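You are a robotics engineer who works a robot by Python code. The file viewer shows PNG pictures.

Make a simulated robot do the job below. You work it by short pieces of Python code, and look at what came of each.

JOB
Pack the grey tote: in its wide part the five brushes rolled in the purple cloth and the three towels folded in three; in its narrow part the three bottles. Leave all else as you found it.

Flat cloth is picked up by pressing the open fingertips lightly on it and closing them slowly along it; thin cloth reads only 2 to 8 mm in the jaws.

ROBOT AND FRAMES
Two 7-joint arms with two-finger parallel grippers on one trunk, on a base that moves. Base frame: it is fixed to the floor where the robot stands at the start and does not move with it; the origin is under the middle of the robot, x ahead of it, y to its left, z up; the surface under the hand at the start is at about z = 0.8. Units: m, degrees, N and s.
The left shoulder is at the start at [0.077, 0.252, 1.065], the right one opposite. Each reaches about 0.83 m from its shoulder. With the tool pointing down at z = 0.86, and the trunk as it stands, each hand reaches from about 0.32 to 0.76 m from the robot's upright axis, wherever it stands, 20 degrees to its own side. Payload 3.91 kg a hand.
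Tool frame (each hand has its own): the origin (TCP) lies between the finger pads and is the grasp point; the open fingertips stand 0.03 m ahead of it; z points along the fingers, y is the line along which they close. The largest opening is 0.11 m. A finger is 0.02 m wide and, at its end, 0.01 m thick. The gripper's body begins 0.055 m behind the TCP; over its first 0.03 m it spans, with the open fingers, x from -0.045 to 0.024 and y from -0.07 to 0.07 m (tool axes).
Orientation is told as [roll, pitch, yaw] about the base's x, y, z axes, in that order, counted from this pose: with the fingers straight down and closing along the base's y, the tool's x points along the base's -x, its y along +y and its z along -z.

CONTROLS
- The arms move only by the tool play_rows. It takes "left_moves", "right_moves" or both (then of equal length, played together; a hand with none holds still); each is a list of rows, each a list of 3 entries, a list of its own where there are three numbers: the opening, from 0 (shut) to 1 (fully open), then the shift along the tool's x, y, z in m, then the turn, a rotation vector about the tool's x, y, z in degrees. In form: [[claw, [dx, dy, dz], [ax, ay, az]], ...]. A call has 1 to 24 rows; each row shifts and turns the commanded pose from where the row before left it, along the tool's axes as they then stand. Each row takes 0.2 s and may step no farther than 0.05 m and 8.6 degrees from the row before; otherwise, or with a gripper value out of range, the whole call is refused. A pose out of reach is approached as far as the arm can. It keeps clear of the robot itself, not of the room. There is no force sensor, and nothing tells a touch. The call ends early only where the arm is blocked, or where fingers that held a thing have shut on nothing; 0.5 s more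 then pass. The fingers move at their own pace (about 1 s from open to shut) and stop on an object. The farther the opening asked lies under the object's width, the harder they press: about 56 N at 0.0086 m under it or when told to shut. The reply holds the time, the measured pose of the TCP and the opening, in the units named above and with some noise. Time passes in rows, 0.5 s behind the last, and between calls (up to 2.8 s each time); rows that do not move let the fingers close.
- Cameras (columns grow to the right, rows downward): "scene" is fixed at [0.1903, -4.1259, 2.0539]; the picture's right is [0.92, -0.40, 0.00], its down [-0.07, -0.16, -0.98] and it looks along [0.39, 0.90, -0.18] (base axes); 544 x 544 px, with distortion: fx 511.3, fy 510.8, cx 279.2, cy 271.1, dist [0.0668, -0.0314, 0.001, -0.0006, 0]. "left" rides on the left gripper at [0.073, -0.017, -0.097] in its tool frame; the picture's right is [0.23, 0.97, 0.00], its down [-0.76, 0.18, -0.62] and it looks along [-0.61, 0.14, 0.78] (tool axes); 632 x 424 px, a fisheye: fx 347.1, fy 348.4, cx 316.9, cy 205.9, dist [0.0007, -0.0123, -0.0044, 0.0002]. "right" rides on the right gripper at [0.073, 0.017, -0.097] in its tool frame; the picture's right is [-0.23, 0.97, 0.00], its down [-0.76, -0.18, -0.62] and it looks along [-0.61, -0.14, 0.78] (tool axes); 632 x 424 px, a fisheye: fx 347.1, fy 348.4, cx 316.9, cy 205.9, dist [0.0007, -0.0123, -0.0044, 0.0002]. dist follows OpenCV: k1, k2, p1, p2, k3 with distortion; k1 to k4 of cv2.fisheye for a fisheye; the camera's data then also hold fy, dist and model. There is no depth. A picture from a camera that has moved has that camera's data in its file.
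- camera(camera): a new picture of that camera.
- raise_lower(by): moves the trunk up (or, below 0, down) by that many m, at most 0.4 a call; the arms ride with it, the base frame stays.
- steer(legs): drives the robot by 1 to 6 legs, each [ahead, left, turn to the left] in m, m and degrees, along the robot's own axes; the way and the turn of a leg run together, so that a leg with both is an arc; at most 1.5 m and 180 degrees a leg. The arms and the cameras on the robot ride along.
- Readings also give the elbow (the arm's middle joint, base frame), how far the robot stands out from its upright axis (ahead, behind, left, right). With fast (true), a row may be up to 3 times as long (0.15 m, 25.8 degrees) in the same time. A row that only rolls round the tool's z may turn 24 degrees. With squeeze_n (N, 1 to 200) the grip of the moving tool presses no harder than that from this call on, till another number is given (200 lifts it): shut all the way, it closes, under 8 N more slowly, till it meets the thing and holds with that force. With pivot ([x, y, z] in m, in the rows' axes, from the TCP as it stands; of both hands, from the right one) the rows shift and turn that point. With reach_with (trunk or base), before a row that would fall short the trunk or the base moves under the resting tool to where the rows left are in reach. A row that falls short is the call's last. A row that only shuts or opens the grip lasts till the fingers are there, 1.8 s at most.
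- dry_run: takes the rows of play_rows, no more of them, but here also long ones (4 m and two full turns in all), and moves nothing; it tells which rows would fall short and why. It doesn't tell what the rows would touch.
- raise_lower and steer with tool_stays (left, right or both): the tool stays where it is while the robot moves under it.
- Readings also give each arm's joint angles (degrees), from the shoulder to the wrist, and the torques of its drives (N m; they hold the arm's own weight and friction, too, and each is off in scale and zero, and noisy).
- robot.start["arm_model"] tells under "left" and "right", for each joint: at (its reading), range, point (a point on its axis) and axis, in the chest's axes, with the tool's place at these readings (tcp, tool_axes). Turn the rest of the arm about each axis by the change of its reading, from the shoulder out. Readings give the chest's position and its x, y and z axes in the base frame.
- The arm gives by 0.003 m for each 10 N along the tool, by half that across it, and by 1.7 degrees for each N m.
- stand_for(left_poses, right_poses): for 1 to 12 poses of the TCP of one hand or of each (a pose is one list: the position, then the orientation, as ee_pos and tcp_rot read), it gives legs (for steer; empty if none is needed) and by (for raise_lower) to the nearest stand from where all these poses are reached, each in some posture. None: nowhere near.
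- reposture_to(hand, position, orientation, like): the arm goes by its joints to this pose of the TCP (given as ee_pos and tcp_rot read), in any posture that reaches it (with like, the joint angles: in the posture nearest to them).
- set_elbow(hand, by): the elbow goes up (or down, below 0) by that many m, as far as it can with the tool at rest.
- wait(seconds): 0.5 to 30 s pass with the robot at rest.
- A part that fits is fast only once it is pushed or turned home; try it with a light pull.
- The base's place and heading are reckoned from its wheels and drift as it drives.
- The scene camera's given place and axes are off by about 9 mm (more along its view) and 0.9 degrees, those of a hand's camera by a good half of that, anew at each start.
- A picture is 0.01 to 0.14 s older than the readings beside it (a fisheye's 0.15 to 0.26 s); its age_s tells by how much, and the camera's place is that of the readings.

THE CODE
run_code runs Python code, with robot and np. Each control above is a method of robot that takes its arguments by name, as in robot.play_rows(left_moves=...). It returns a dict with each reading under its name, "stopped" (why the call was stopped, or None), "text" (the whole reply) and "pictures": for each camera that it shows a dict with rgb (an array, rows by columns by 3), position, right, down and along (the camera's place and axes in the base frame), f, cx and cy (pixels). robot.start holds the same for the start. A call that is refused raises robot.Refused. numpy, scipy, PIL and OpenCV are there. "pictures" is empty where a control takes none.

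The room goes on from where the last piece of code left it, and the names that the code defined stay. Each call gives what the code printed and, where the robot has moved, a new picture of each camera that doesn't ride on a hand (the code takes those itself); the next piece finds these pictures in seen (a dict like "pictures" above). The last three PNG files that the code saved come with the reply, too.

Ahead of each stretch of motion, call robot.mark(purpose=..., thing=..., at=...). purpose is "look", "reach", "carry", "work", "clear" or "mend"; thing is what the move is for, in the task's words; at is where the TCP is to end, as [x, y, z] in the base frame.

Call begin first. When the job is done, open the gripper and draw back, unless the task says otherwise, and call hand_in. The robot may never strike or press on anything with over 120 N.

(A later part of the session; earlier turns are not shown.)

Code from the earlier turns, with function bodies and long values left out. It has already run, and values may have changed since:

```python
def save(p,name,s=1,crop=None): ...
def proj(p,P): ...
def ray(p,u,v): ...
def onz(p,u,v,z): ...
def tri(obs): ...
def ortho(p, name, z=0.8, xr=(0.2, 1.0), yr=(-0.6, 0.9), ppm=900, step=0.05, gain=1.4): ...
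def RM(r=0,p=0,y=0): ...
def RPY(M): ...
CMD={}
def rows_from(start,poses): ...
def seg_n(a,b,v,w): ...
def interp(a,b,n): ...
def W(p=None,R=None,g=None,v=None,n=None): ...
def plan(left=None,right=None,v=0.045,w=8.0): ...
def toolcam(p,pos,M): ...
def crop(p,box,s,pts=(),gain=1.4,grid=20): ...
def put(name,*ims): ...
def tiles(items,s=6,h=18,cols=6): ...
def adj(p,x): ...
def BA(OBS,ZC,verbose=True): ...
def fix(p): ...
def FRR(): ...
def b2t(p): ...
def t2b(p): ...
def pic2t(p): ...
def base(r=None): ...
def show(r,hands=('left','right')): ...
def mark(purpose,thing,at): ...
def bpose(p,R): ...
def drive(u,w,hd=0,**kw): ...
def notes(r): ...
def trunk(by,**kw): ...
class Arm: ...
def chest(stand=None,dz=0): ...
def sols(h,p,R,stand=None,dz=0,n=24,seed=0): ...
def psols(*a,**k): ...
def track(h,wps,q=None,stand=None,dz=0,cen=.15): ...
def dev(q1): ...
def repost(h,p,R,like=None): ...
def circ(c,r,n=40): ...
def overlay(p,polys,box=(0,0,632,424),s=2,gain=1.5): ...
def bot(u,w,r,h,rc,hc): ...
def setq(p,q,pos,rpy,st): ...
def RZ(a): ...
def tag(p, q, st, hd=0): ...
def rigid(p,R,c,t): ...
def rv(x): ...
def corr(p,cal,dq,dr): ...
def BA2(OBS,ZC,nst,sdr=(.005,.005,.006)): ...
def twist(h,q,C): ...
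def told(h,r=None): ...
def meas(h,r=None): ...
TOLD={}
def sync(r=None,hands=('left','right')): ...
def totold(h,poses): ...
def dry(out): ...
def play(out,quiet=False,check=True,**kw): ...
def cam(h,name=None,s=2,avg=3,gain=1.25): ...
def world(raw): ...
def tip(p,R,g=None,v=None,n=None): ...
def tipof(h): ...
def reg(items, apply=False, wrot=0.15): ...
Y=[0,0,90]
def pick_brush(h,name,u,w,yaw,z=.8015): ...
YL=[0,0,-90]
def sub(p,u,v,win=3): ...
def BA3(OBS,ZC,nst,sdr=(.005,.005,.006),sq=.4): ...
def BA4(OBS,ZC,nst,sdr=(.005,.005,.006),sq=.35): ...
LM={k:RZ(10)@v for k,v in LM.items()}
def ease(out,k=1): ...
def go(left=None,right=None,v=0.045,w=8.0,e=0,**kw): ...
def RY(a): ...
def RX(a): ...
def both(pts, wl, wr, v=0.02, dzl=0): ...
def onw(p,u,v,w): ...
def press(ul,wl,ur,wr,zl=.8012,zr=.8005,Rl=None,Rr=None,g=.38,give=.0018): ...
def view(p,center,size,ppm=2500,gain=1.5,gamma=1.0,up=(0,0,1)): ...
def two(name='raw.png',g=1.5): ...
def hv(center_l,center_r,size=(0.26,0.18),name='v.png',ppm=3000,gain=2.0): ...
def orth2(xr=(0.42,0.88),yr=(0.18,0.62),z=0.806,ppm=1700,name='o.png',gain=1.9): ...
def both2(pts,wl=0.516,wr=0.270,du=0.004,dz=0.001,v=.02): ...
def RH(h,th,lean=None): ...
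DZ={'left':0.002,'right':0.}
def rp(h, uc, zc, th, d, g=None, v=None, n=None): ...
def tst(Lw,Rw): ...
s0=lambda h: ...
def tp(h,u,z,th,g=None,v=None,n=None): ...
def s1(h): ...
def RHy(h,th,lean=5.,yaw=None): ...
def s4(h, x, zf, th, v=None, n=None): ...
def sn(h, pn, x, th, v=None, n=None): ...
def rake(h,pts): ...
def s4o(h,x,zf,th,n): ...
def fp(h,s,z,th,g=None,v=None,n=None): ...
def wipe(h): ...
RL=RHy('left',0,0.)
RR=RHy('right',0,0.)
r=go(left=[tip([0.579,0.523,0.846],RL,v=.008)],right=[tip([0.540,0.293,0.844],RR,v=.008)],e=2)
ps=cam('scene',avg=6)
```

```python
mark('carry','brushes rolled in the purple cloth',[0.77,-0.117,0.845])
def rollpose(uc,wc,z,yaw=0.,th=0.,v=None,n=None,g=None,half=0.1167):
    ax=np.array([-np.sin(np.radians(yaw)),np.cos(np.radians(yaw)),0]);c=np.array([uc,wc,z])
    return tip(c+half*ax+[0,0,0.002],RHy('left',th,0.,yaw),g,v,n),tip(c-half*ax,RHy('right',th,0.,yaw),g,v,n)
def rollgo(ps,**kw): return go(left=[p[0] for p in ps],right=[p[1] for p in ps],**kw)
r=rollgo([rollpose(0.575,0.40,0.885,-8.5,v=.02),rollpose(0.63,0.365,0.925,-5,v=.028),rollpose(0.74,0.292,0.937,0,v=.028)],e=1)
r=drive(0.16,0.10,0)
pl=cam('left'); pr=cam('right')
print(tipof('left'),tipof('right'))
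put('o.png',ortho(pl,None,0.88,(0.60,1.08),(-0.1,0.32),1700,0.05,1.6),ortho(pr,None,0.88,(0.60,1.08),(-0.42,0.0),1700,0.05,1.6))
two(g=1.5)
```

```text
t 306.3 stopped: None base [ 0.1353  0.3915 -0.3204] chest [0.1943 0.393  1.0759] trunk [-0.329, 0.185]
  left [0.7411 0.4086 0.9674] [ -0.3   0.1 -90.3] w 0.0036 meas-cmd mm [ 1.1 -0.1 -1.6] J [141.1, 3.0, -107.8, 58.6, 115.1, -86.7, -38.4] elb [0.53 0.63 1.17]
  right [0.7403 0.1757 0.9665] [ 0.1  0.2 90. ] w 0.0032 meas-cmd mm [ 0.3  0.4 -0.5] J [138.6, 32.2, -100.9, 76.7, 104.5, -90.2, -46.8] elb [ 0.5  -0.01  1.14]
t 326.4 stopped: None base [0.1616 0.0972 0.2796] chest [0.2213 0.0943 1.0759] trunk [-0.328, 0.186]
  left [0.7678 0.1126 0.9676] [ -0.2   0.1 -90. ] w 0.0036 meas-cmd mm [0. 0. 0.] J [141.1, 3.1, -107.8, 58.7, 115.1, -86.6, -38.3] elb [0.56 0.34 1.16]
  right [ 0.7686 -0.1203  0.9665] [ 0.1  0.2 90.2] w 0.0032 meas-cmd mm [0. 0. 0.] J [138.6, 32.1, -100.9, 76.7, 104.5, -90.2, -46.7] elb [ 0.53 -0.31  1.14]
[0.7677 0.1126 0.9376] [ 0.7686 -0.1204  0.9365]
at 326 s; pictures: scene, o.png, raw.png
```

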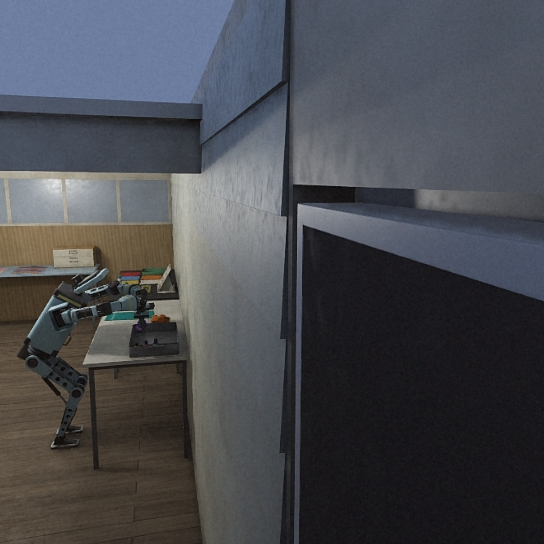

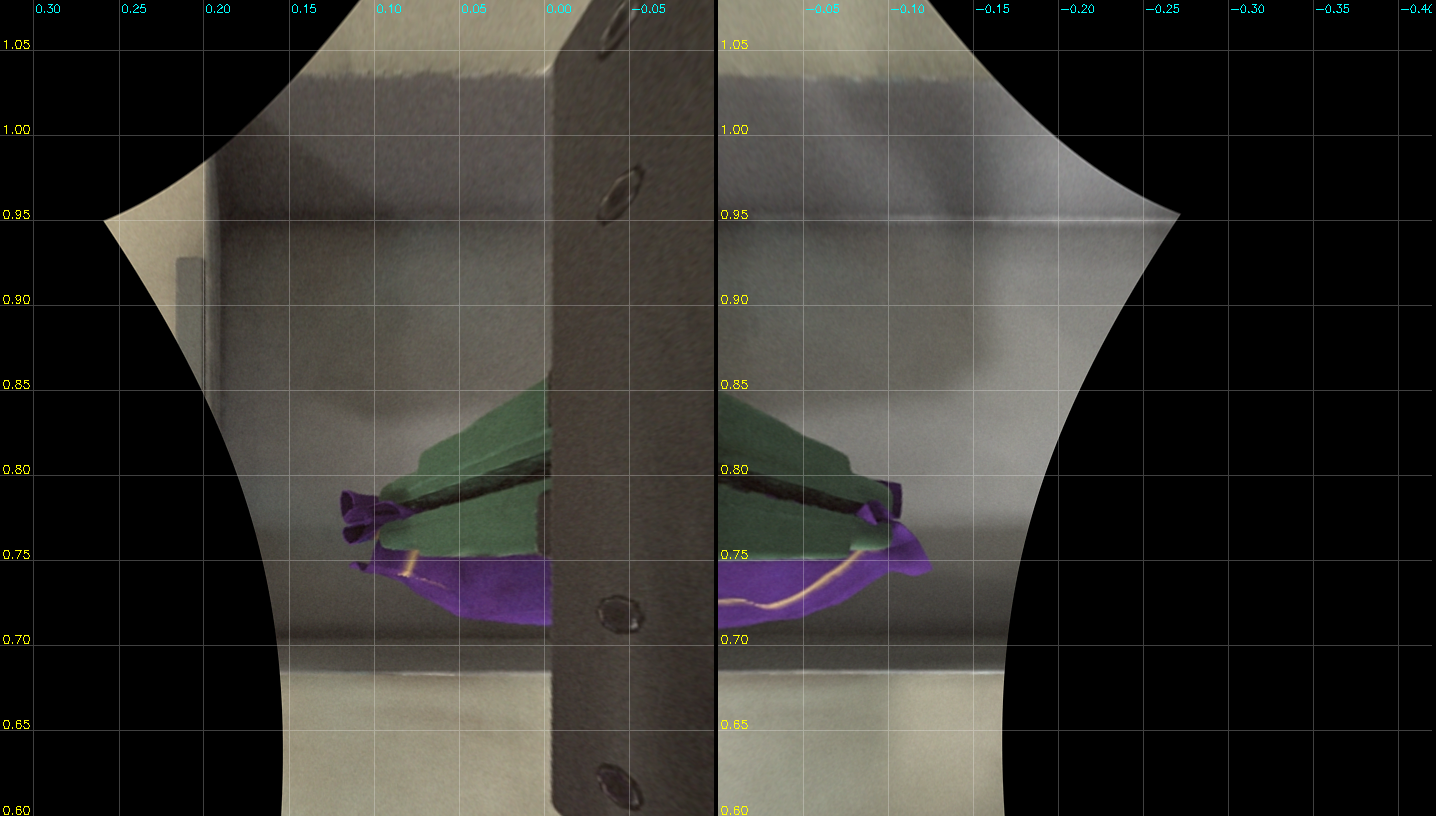

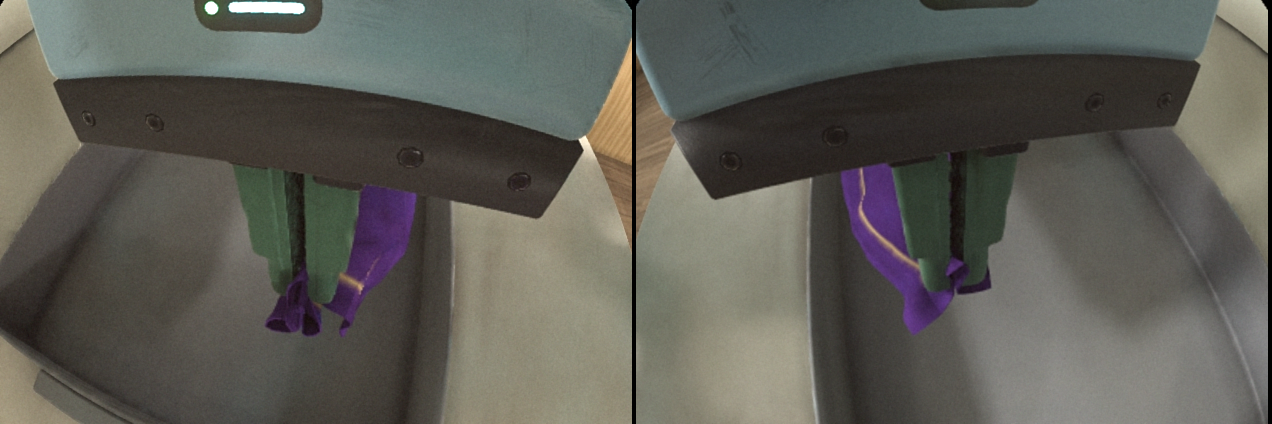

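```python
mark('carry','brushes rolled in the purple cloth',[0.745,-0.12,0.841])
r=rollgo([rollpose(0.772,-0.004,0.86,v=.025),rollpose(0.768,-0.004,0.820,v=.014),rollpose(0.745,-0.004,0.8115,v=.008)],e=1)
print(tipof('left'),tipof('right'))
pl=cam('left'); pr=cam('right')
hv([0.745,0.09,0.82],[0.745,-0.10,0.82],size=(0.19,0.14),ppm=4000,gain=2.4)
```

```text
t 329.3 stopped: None base [0.1617 0.0972 0.2796] chest [0.2216 0.0943 1.0759] trunk [-0.328, 0.186]
  left [0.7454 0.1123 0.8444] [ -0.    0.  -89.9] w 0.0038 meas-cmd mm [ 0.4 -0.4  0.9] J [132.4, 5.7, -112.9, 69.7, 108.0, -73.7, -30.8] elb [0.57 0.35 1.11]
  right [ 0.7456 -0.1204  0.8418] [ 0.   0.1 90.2] w 0.0032 meas-cmd mm [0.6 0.3 0.3] J [128.3, 35.8, -104.9, 85.9, 96.3, -78.0, -41.0] elb [ 0.53 -0.33  1.09]
[0.7453 0.1123 0.8144] [ 0.7456 -0.1204  0.8118]
at 329 s; pictures: scene, v.png
```

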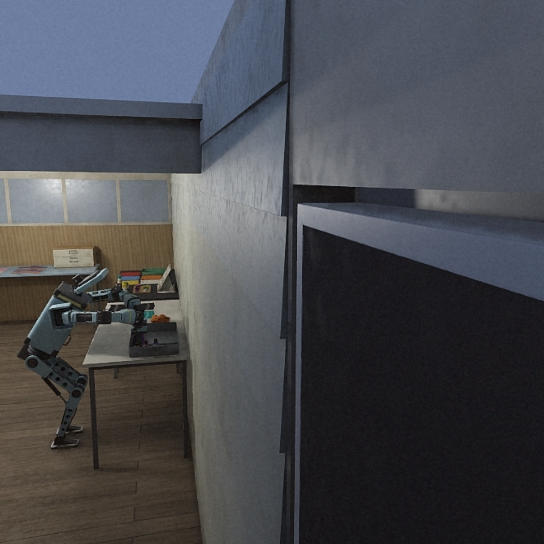

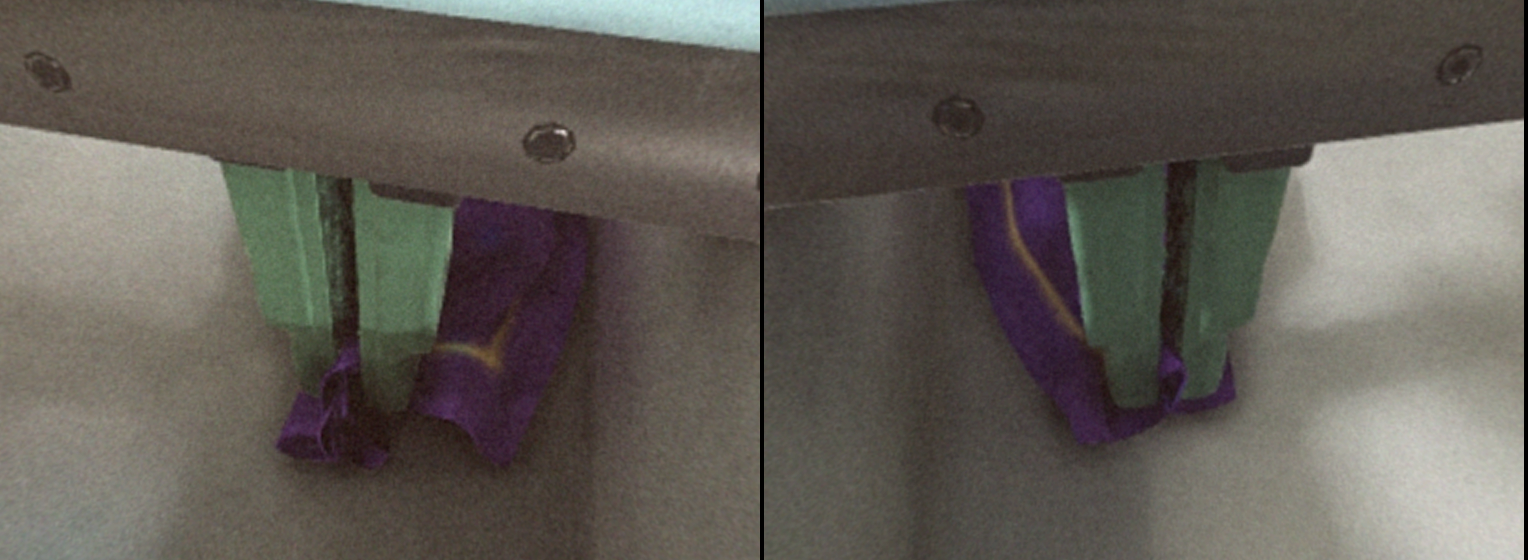

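```python
mark('clear','brushes rolled in the purple cloth',[0.745,-0.15,0.95])
p1=rollpose(0.745,-0.004,0.8122,g=0.036/0.11,n=5);p2=rollpose(0.745,-0.004,0.85,v=.015,g=0.05/0.11)
r=go(left=[p1[0],p2[0],tip([0.745,0.125,0.895],RHy('left',0,6.,0),0.7,v=.03),tip([0.745,0.155,0.925],RHy('left',0,20.,0),0.85,v=.03)],
     right=[p1[1],p2[1],tip([0.745,-0.133,0.895],RHy('right',0,6.,0),0.7,v=.03),tip([0.745,-0.16,0.925],RHy('right',0,20.,0),0.85,v=.03)],squeeze_n=200,e=2)
pl=cam('left',avg=6); pr=cam('right',avg=6)
put('v.png',view(pl,[0.745,0.07,0.82],(0.17,0.2),4400,3.2),view(pr,[0.745,-0.07,0.82],(0.17,0.2),4400,3.2))
orth2(xr=(0.66,0.86),yr=(-0.19,0.19),ppm=2100,z=0.82,gain=2.8)
```

```text
t 342.2 stopped: None base [0.1617 0.0972 0.2796] chest [0.2218 0.0942 1.0761] trunk [-0.328, 0.186]
  left [0.7448 0.1652 0.9528] [  0.1 -19.9 -90.2] w 0.0923 meas-cmd mm [-0.2 -0.  -0.4] J [137.6, 25.2, -102.4, 81.6, 116.9, -70.7, -38.3] elb [0.54 0.46 1.14]
  right [ 0.7459 -0.1703  0.9526] [ -0.  -20.1  90.1] w 0.0917 meas-cmd mm [ 0.9 -0.  -0.6] J [133.0, 48.5, -95.1, 83.7, 113.9, -81.1, -55.6] elb [ 0.48 -0.39  1.11]
at 342 s; pictures: scene, v.png, o.png
```

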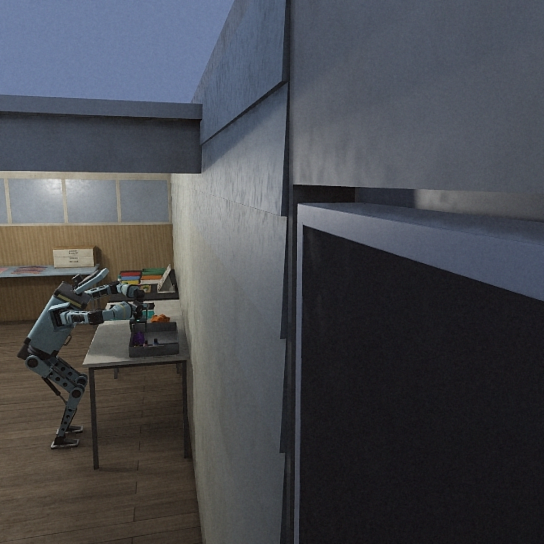

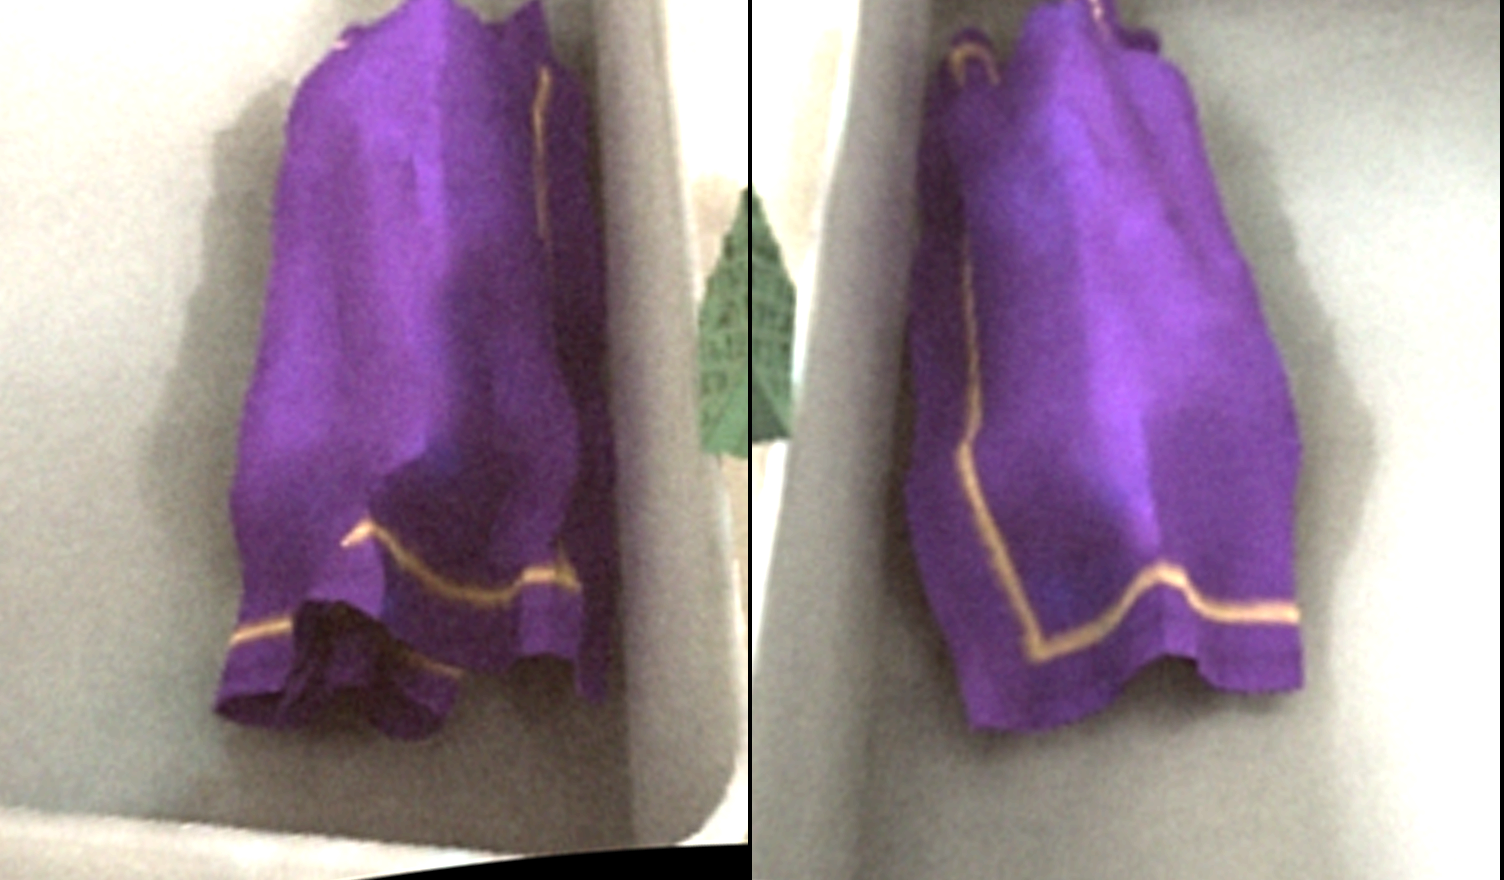

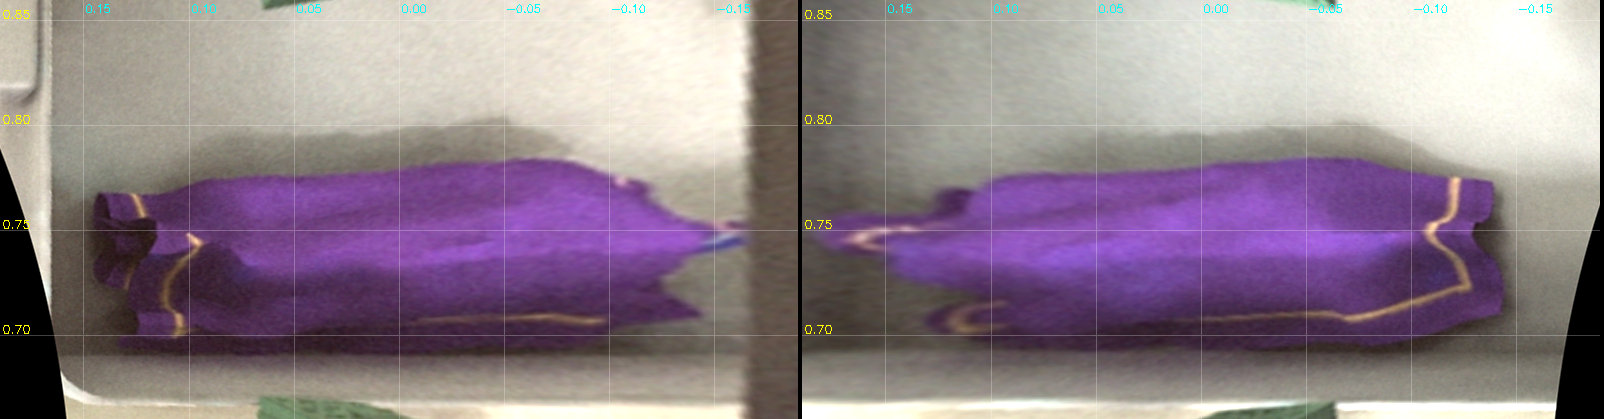

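```python
print(LM.keys())
for bu in (0.12,0.135,0.15,0.165):
    for h,wv,Rm in (('left',0.90,YL),('right',0.66,Y)):
        wps=[tip([0.60,wv,0.90],Rm),tip([0.44,wv,0.85],Rm),tip([0.44,wv,0.803],Rm),tip([0.56,wv,0.92],Rm),tip([0.70,wv,0.82],RY(20)@RM(*Rm)),tip([0.828,wv,0.84],Rm),tip([0.828,wv,0.803],Rm),tip([0.70,wv,0.93],RY(-15)@RM(*Rm))]
        try:
            print(bu,h);o=track(h,wps,stand=(bu,0.78,0))
        except Exception as ex: print(ex)
```

```text
dict_keys(['pNR', 'pFR', 'pFL', 'labTL', 'labTL2', 'b1', 'b3', 'b3h', 'b4h', 'b5h', 'or', 'labR', 'labR2', 'b4t', 'b2t', 'b1t', 'tFR', 'kFR', 'pNL', 'lNR', 'lNL', 'lFR', 'lFL'])
0.12 left
too many values to unpack (expected 2)
0.12 right
too many values to unpack (expected 2)
0.135 left
too many values to unpack (expected 2)
0.135 right
too many values to unpack (expected 2)
0.15 left
too many values to unpack (expected 2)
0.15 right
too many values to unpack (expected 2)
0.165 left
too many values to unpack (expected 2)
0.165 right
too many values to unpack (expected 2)
at 342 s; pictures: none, as the robot has not moved
```

```python
def trk(h,wps,**k): return track(h,[(x['p'],x['R']) for x in wps],**k)
for bu in (0.125,0.145,0.165):
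    for h,wv,Rm in (('left',0.90,YL),('right',0.66,Y)):
        wps=[tip([0.60,wv,0.90],Rm),tip([0.44,wv,0.803],Rm),tip([0.56,wv,0.92],Rm),tip([0.70,wv,0.82],RY(20)@RM(*Rm)),tip([0.828,wv,0.803],Rm),tip([0.70,wv,0.93],RY(-15)@RM(*Rm))]
        print(bu,h);o=trk(h,wps,stand=(bu,0.78,0))
```

```text
0.125 left
   [0.6  0.9  0.93] [  0.   0. -90.] min margin 27 err 0.000 [135.  34. -96. 109. 100. -88. -15.] [0.49 1.19 1.13]
   [0.44 0.9  0.83] [  0.   0. -90.] min margin 3 err 0.000 [121.  37. -99. 141.  82. -84.  14.] [0.49 1.2  1.06]
   [0.56 0.9  0.95] [  0.   0. -90.] min margin 8 err 0.000 [133.  36. -89. 117. 101. -93.  -9.] [0.49 1.2  1.12]
   [0.71 0.9  0.85] [-20.   0. -90.] min margin 16 err 0.000 [121.  15. -95.  58. 105. -99. -46.] [0.53 1.09 1.05]
   [0.83 0.9  0.83] [  0.   0. -90.] min margin 19 err 0.000 [118.  -1. -91.  21.  89. -86. -67.] [0.53 0.99 1.04]
   [0.69 0.9  0.96] [ 15.   0. -90.] min margin 25 err 0.000 [130.  31. -88.  98.  84. -90. -23.] [0.5  1.17 1.11]
0.125 right
   [0.6  0.66 0.93] [ 0.  0. 90.] min margin 24 err 0.000 [131.  33. -92. 108.  98. -91. -15.] [0.49 0.37 1.11]
   [0.44 0.66 0.83] [ 0.  0. 90.] min margin 4 err 0.000 [121.  35. -99. 140.  82. -85.  15.] [0.49 0.36 1.06]
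   [0.56 0.66 0.95] [ 0.  0. 90.] min margin 9 err 0.000 [133.  34. -89. 116. 101. -93.  -8.] [0.49 0.36 1.12]
   [0.71 0.66 0.85] [20.  0. 90.] min margin 16 err 0.000 [121.  14. -95.  57. 105. -99. -46.] [0.53 0.47 1.05]
   [0.83 0.66 0.83] [ 0.  0. 90.] min margin 15 err 0.000 [118.  -4. -91.  17.  89. -86. -69.] [0.53 0.58 1.04]
   [0.69 0.66 0.96] [-15.   0.  90.] min margin 25 err 0.000 [130.  29. -88.  97.  84. -90. -22.] [0.5  0.39 1.11]
0.145 left
   [0.6  0.9  0.93] [  0.   0. -90.] min margin 28 err 0.000 [135.  35. -96. 113. 101. -87. -12.] [0.51 1.19 1.13]
   [0.44 0.9  0.83] [  0.   0. -90.] min margin 0 err 0.000 [ 121.   36. -100.  144.   81.  -84.   19.] [0.51 1.2  1.06]
   [0.56 0.9  0.95] [  0.   0. -90.] min margin 5 err 0.000 [133.  37. -88. 121. 102. -93.  -5.] [0.5  1.2  1.12]
   [0.71 0.9  0.85] [-20.   0. -90.] min margin 17 err 0.000 [121.  19. -95.  66. 106. -98. -42.] [0.55 1.11 1.06]
   [0.83 0.9  0.83] [  0.   0. -90.] min margin 20 err 0.000 [119.   8. -92.  41.  90. -86. -57.] [0.56 1.04 1.05]
   [0.69 0.9  0.96] [ 15.   0. -90.] min margin 25 err 0.000 [131.  32. -88. 103.  85. -90. -19.] [0.52 1.18 1.11]
0.145 right
   [0.6  0.66 0.93] [ 0.  0. 90.] min margin 25 err 0.000 [132.  34. -92. 113.  99. -90. -11.] [0.51 0.36 1.11]
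   [0.44 0.66 0.83] [ 0.  0. 90.] min margin 1 err 0.000 [121.  34. -99. 143.  82. -85.  19.] [0.51 0.36 1.05]
   [0.56 0.66 0.95] [ 0.  0. 90.] min margin 5 err 0.000 [133.  35. -88. 120. 102. -92.  -5.] [0.51 0.36 1.12]
   [0.71 0.66 0.85] [20.  0. 90.] min margin 17 err 0.000 [121.  17. -95.  65. 106. -98. -42.] [0.55 0.45 1.06]
   [0.83 0.66 0.83] [ 0.  0. 90.] min margin 20 err 0.000 [119.   6. -92.  40.  90. -86. -57.] [0.56 0.52 1.05]
   [0.69 0.66 0.96] [-15.   0.  90.] min margin 25 err 0.000 [131.  31. -88. 102.  85. -90. -19.] [0.52 0.38 1.11]
0.165 left
   [0.6  0.9  0.93] [  0.   0. -90.] min margin 26 err 0.000 [134.  36. -93. 118. 100. -89.  -9.] [0.52 1.2  1.12]
   [0.44 0.9  0.83] [  0.   0. -90.] min margin 0 err 0.025 [ 121.   35. -100.  144.   81.  -85.   23.] [0.53 1.19 1.05]
   [0.56 0.9  0.95] [  0.   0. -90.] min margin 1 err 0.000 [133.  37. -88. 125. 102. -92.  -2.] [0.52 1.21 1.12]
   [0.71 0.9  0.85] [-20.   0. -90.] min margin 18 err 0.000 [121.  21. -95.  73. 106. -97. -38.] [0.56 1.12 1.06]
   [0.83 0.9  0.83] [  0.   0. -90.] min margin 21 err 0.000 [119.  13. -93.  52.  90. -85. -50.] [0.57 1.07 1.05]
   [0.69 0.9  0.96] [ 15.   0. -90.] min margin 25 err 0.000 [131.  33. -88. 107.  85. -90. -16.] [0.53 1.19 1.11]
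0.165 right
   [0.6  0.66 0.93] [ 0.  0. 90.] min margin 24 err 0.000 [131.  35. -90. 117.  99. -91.  -8.] [0.53 0.36 1.11]
   [0.44 0.66 0.83] [ 0.  0. 90.] min margin 0 err 0.019 [ 121.   33. -100.  144.   81.  -85.   24.] [0.54 0.37 1.05]
   [0.56 0.66 0.95] [ 0.  0. 90.] min margin 2 err 0.000 [133.  36. -88. 124. 102. -92.  -1.] [0.52 0.35 1.12]
   [0.71 0.66 0.85] [20.  0. 90.] min margin 18 err 0.000 [121.  20. -95.  73. 106. -97. -38.] [0.56 0.44 1.06]
   [0.83 0.66 0.83] [ 0.  0. 90.] min margin 21 err 0.000 [119.  11. -93.  51.  90. -86. -50.] [0.57 0.49 1.05]
   [0.69 0.66 0.96] [-15.   0.  90.] min margin 25 err 0.000 [132.  32. -88. 107.  85. -90. -16.] [0.53 0.37 1.12]
at 342 s; pictures: none, as the robot has not moved
```

```python
mark('reach','teal towel',[0.44,0.66,0.835])
b=base()
r=go(left=[tip([0.60,b[1]+0.118,0.965],RY(-6)@RM(*YL),0.036/0.11)],right=[tip([0.60,b[1]-0.118,0.965],RY(-6)@RM(*Y),0.036/0.11)],e=1)
r=drive(0.135,0.78,0)
pl=cam('left'); pr=cam('right')
orth2(xr=(0.36,0.95),yr=(0.52,1.05),ppm=1450,z=0.802,gain=1.5)
two(g=1.3)
```

```text
t 344.0 stopped: None base [0.1616 0.0971 0.2796] chest [0.2218 0.0944 1.0752] trunk [-0.328, 0.186]
  left [0.5968 0.2153 0.9946] [  6.    0.2 -90. ] w 0.0351 meas-cmd mm [-0.   0.2 -0.2] J [152.4, 34.4, -102.4, 117.9, 108.7, -82.8, -10.1] elb [0.49 0.51 1.21]
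  right [ 0.5965 -0.0211  0.9945] [-6.3 -0.  90.2] w 0.035 meas-cmd mm [-0.4 -0.3 -0.3] J [148.1, 34.4, -97.0, 117.8, 106.6, -85.0, -8.2] elb [ 0.5  -0.32  1.19]
t 350.2 stopped: None base [0.1366 0.7796 0.1796] chest [0.195  0.7789 1.0753] trunk [-0.327, 0.187]
  left [0.5698 0.9005 0.9947] [  6.    0.1 -89.9] w 0.0351 meas-cmd mm [0. 0. 0.] J [152.4, 34.4, -102.4, 117.8, 108.7, -82.7, -10.2] elb [0.46 1.2  1.21]
  right [0.5702 0.6638 0.994 ] [-6.2 -0.  90.3] w 0.035 meas-cmd mm [0. 0. 0.] J [148.0, 34.4, -97.0, 117.7, 106.6, -85.0, -8.3] elb [0.48 0.36 1.19]
at 350 s; pictures: scene, o.png, raw.png
```

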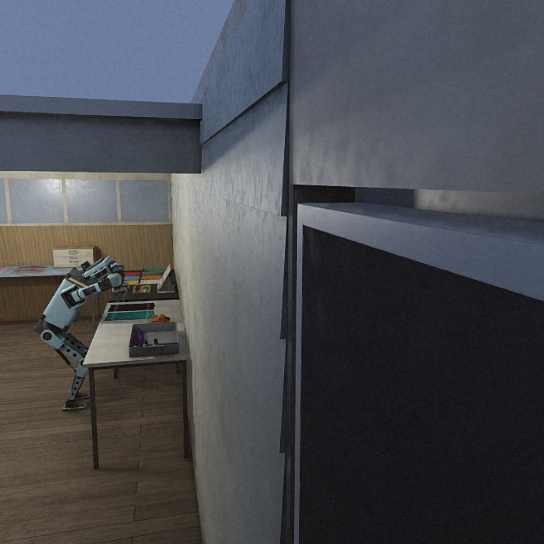

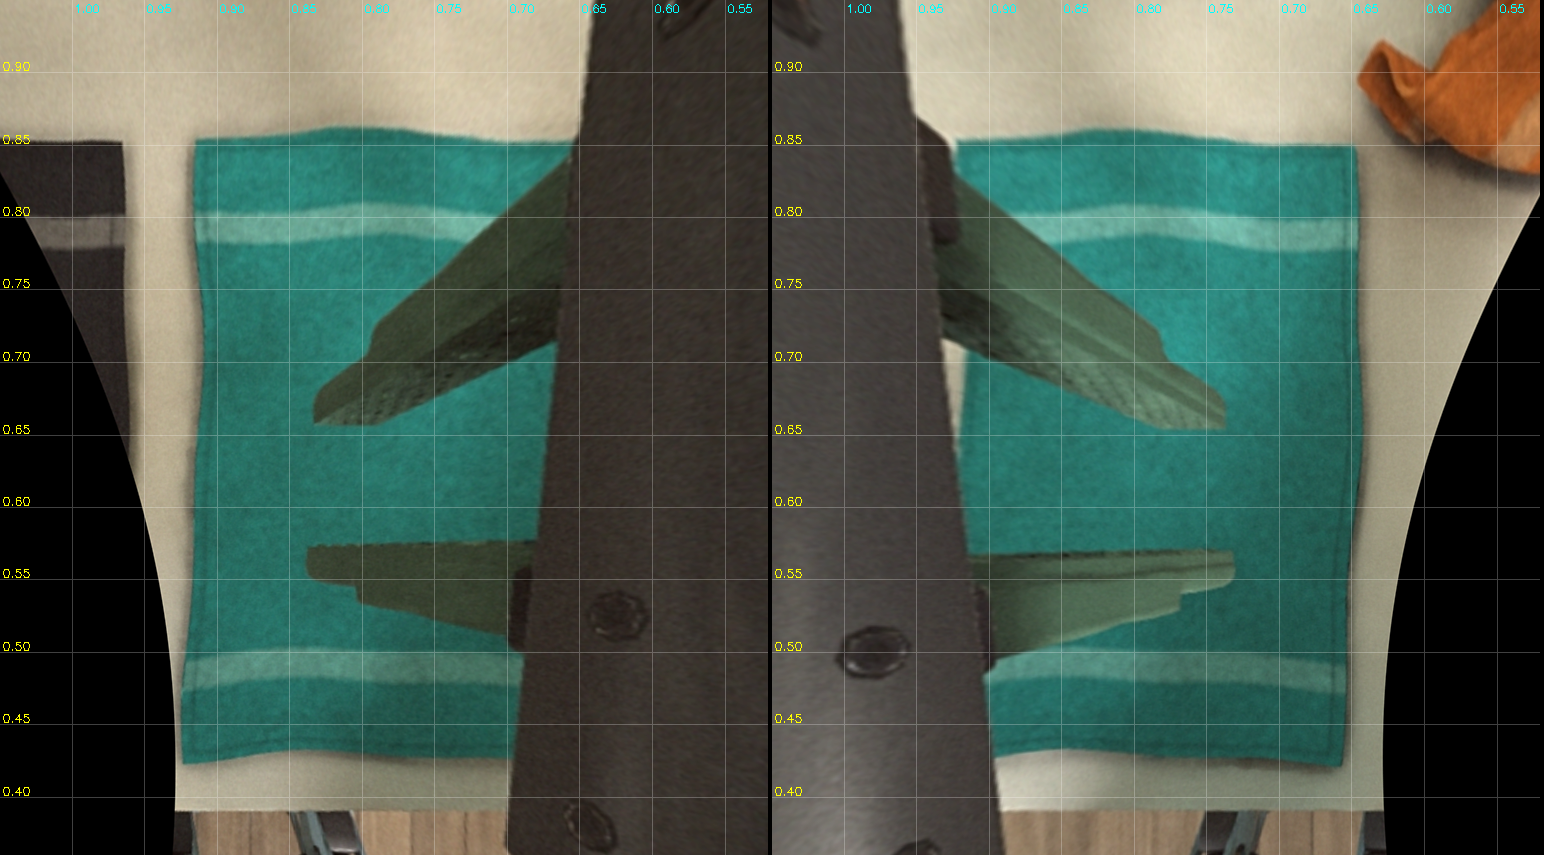

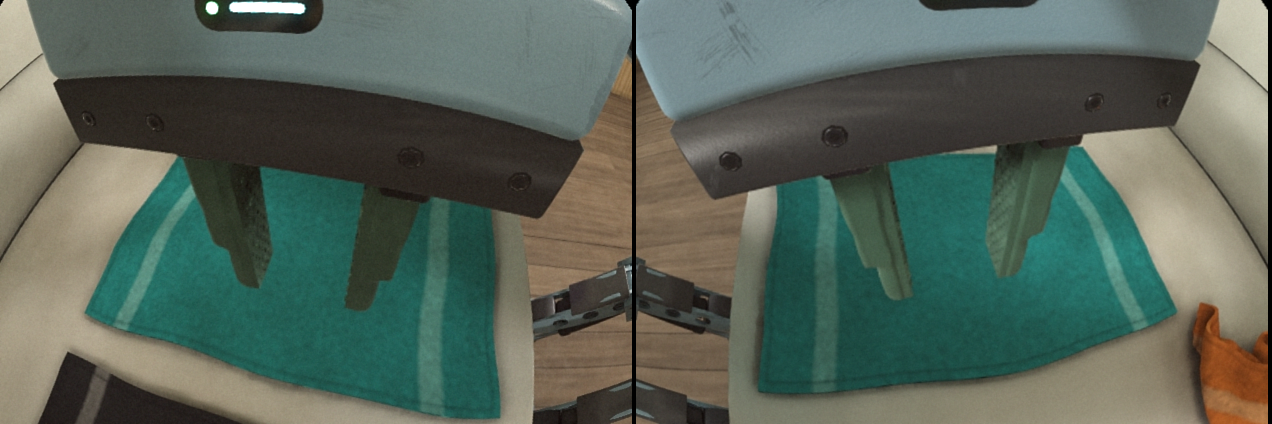

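```python
RL=RM(0,0,-91);RR=RM(0,0,89)
mark('reach','teal towel',[0.449,0.675,0.833])
r=go(left=[tip([0.470,0.905,0.86],RL,0.038/0.11),tip([0.450,0.905,0.822],RL,v=.025),tip([0.450,0.905,0.8045],RL,v=.006)],
     right=[tip([0.470,0.675,0.86],RR,0.038/0.11),tip([0.449,0.675,0.820],RR,v=.025),tip([0.449,0.675,0.8025],RR,v=.006)])
print(tipof('left'),tipof('right'))
pl=cam('left'); pr=cam('right')
hv([0.46,0.90,0.808],[0.46,0.68,0.808],size=(0.15,0.10),ppm=5000,gain=1.7)
```

```text
t 352.7 stopped: None base [0.1366 0.7794 0.1796] chest [0.1944 0.7781 1.076 ] trunk [-0.327, 0.187]
  left [0.4502 0.9043 0.8358] [  0.3  -0.1 -90.8] w 0.0353 meas-cmd mm [ 0.2 -0.7  1.3] J [138.7, 32.9, -115.4, 140.8, 86.5, -69.2, 14.5] elb [0.49 1.19 1.14]
  right [0.4493 0.6742 0.8342] [-0.3  0.  88.9] w 0.0379 meas-cmd mm [ 0.3 -0.8  1.7] J [133.3, 29.6, -109.6, 138.8, 86.0, -72.5, 19.5] elb [0.51 0.39 1.12]
[0.4504 0.9043 0.8058] [0.4494 0.6742 0.8042]
at 353 s; pictures: scene, v.png
```

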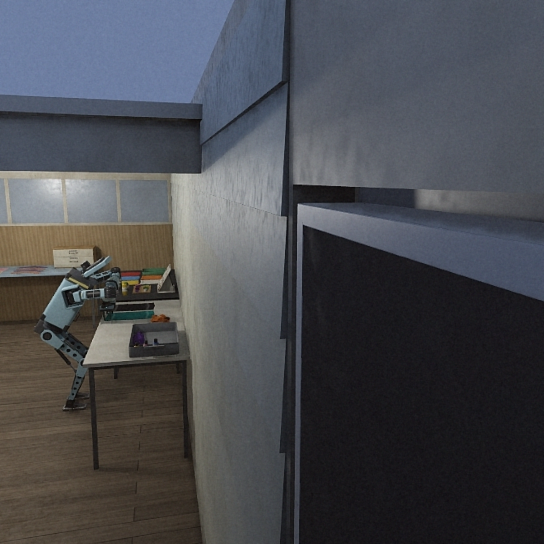

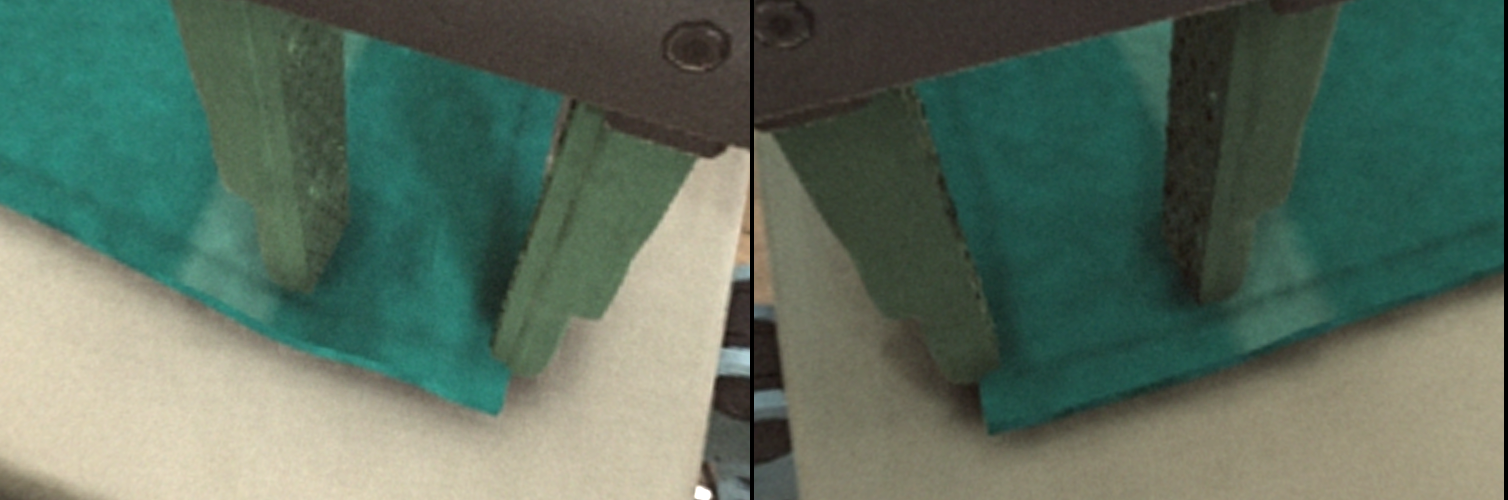

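```python
mark('work','teal towel',[0.465,0.675,0.833])
r=go(left=[tip([0.465,0.905,0.8037],RL,0,n=8),W(n=1)],right=[tip([0.465,0.675,0.8022],RR,0,n=8),W(n=1)],squeeze_n=25)
pl=cam('left'); pr=cam('right')
hv([0.47,0.90,0.808],[0.47,0.68,0.808],size=(0.15,0.10),ppm=5000,gain=1.7)
```

```text
t 354.6 stopped: None base [0.1366 0.7794 0.1796] chest [0.1941 0.778  1.0759] trunk [-0.327, 0.187]
  left [0.4644 0.9037 0.8364] [  0.1  -0.3 -91.4] w 0.0036 meas-cmd mm [-0.6 -1.3  2.7] J [138.6, 33.5, -115.2, 138.2, 87.7, -69.2, 10.5] elb [0.49 1.19 1.14]
  right [0.4646 0.6747 0.8345] [ 0.2 -0.2 88.9] w 0.0039 meas-cmd mm [-0.4 -0.3  2.3] J [133.1, 30.5, -109.2, 135.9, 87.3, -72.4, 15.7] elb [0.51 0.38 1.11]
at 355 s; pictures: scene, v.png
```

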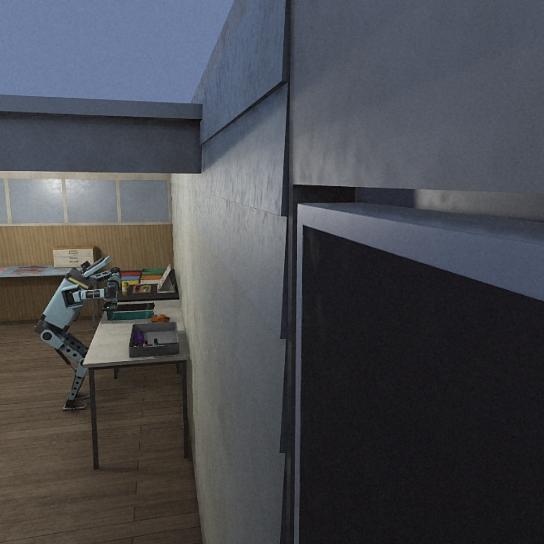

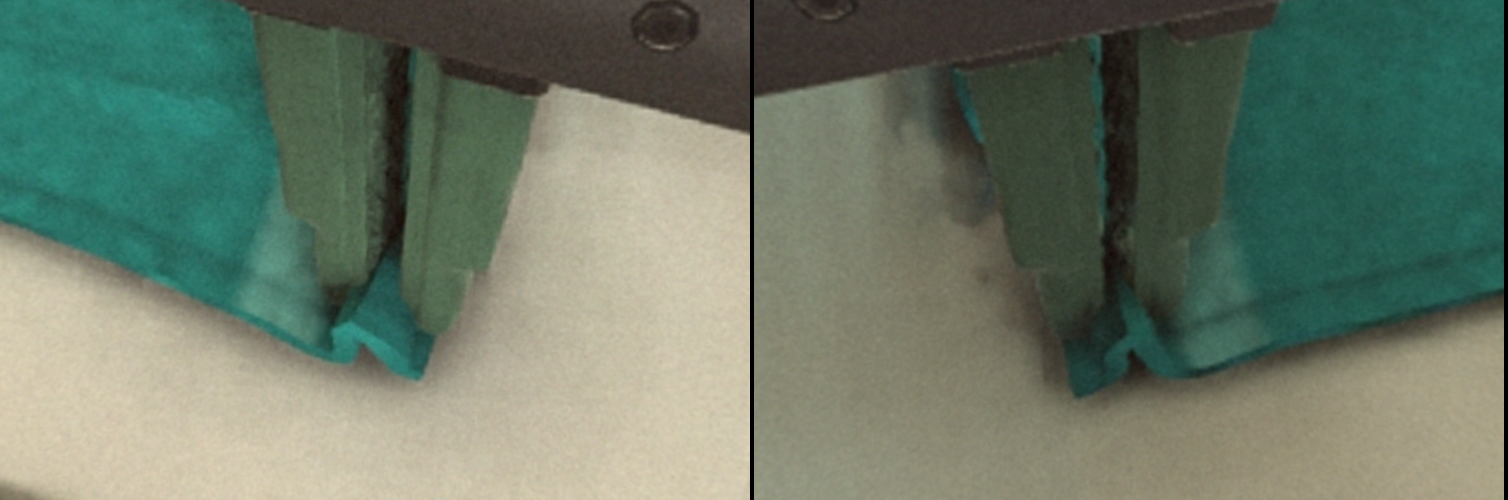

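```python
TW=dict(yaw=-1.0,wl=0.905,wr=0.675,u0=0.465,dul=0.0)
def tw(h,u,z,th,g=None,v=None,n=None):
    w=(TW['wl'] if h=='left' else TW['wr'])+(u-TW['u0'])*np.tan(np.radians(TW['yaw']))
    return tip([u+(TW['dul'] if h=='left' else 0),w,z+DZ[h]],RHy(h,th,0.,TW['yaw']),g,v,n)
def twgo(pts,v=.025,**kw):
    f=lambda h:[tw(h,p[0],p[1],p[2],p[3] if len(p)>3 else None,p[5] if len(p)>5 else v,p[4] if len(p)>4 else None) for p in pts]
    return go(left=f('left'),right=f('right'),**kw)
mark('work','teal towel',[0.666,0.672,0.85])
r=twgo([(0.472,0.826,0),(0.488,0.852,2),(0.520,0.878,6),(0.562,0.888,10),(0.606,0.877,14),(0.640,0.850,18),(0.656,0.824,20)],v=.026,e=2)
pl=cam('left'); pr=cam('right')
hv([0.63,0.90,0.815],[0.63,0.68,0.815],size=(0.24,0.13),ppm=3200,gain=1.7)
orth2(xr=(0.48,0.90),yr=(0.58,1.0),ppm=1850,z=0.81,gain=1.5)
```

```text
t 358.1 stopped: None base [0.1366 0.7794 0.1796] chest [0.195  0.7779 1.0752] trunk [-0.327, 0.187]
  left [0.6663 0.9006 0.8541] [-19.7   0.3 -91.1] w 0.0041 meas-cmd mm [ 0.1 -0.9 -0.1] J [130.2, 20.9, -108.7, 77.5, 116.6, -89.0, -39.2] elb [0.53 1.12 1.1 ]
  right [0.6666 0.6713 0.8526] [20.  -0.2 89. ] w 0.0043 meas-cmd mm [ 0.3 -0.2  0.4] J [126.8, 20.5, -103.2, 76.7, 114.2, -89.7, -35.2] elb [0.54 0.44 1.08]
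at 358 s; pictures: scene, v.png, o.png
```

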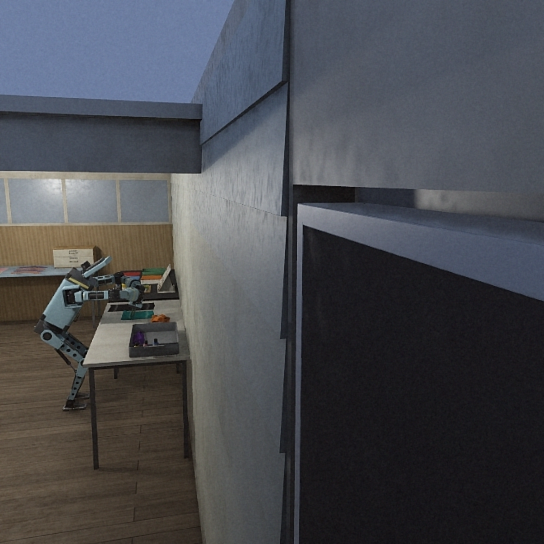

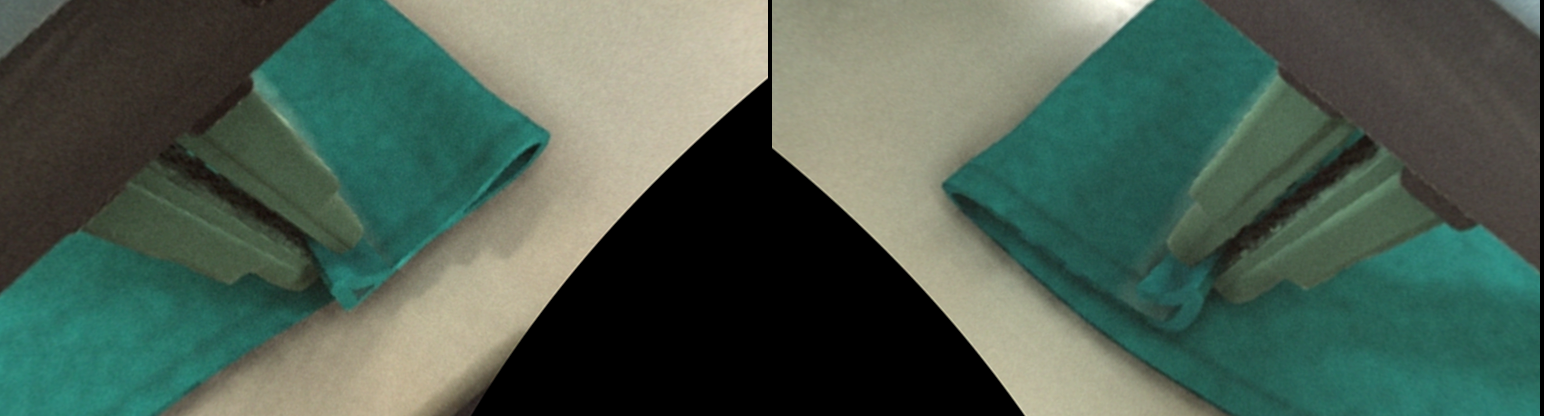

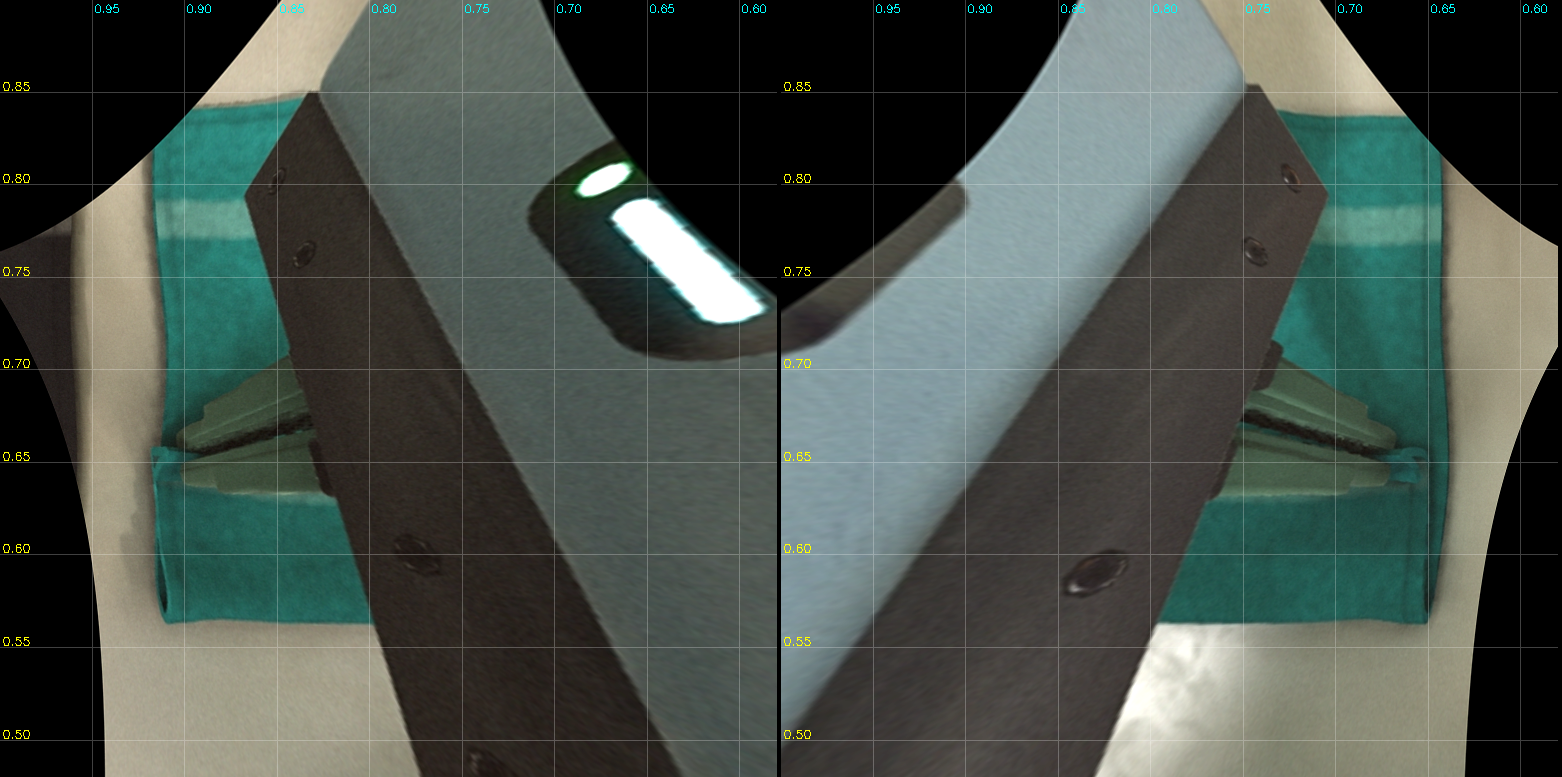

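```python
mark('work','teal towel',[0.715,0.671,0.843])
pts=[(0.659,0.817,14,None,1),(0.668,0.8145,8,0.02/0.11,2),(0.712,0.8125,3,None,None,0.013),(0.745,0.832,0,0.03/0.11,None,0.025),(0.815,0.848,0,0.036/0.11,None,0.035)]
r=twgo(pts,e=2,squeeze_n=200)
pl=cam('left'); pr=cam('right')
hv([0.70,0.89,0.812],[0.70,0.68,0.812],size=(0.2,0.15),ppm=3800,gain=1.7)
orth2(xr=(0.53,0.90),yr=(0.58,1.0),ppm=1850,z=0.806,gain=1.5)
```

```text
t 361.1 stopped: None base [0.1366 0.7794 0.1796] chest [0.195  0.7779 1.0756] trunk [-0.327, 0.187]
  left [0.8148 0.8976 0.88  ] [  0.    0.2 -91.2] w 0.0343 meas-cmd mm [-0.2 -1.3  0. ] J [128.4, 6.9, -106.3, 42.4, 105.7, -84.5, -57.5] elb [0.54 1.04 1.09]
  right [0.8151 0.6681 0.8779] [ 0.1 -0.2 88.9] w 0.0342 meas-cmd mm [ 0.1 -0.8 -0.1] J [126.8, 6.6, -102.2, 42.1, 102.7, -84.4, -54.2] elb [0.55 0.52 1.09]
at 361 s; pictures: scene, v.png, o.png
```

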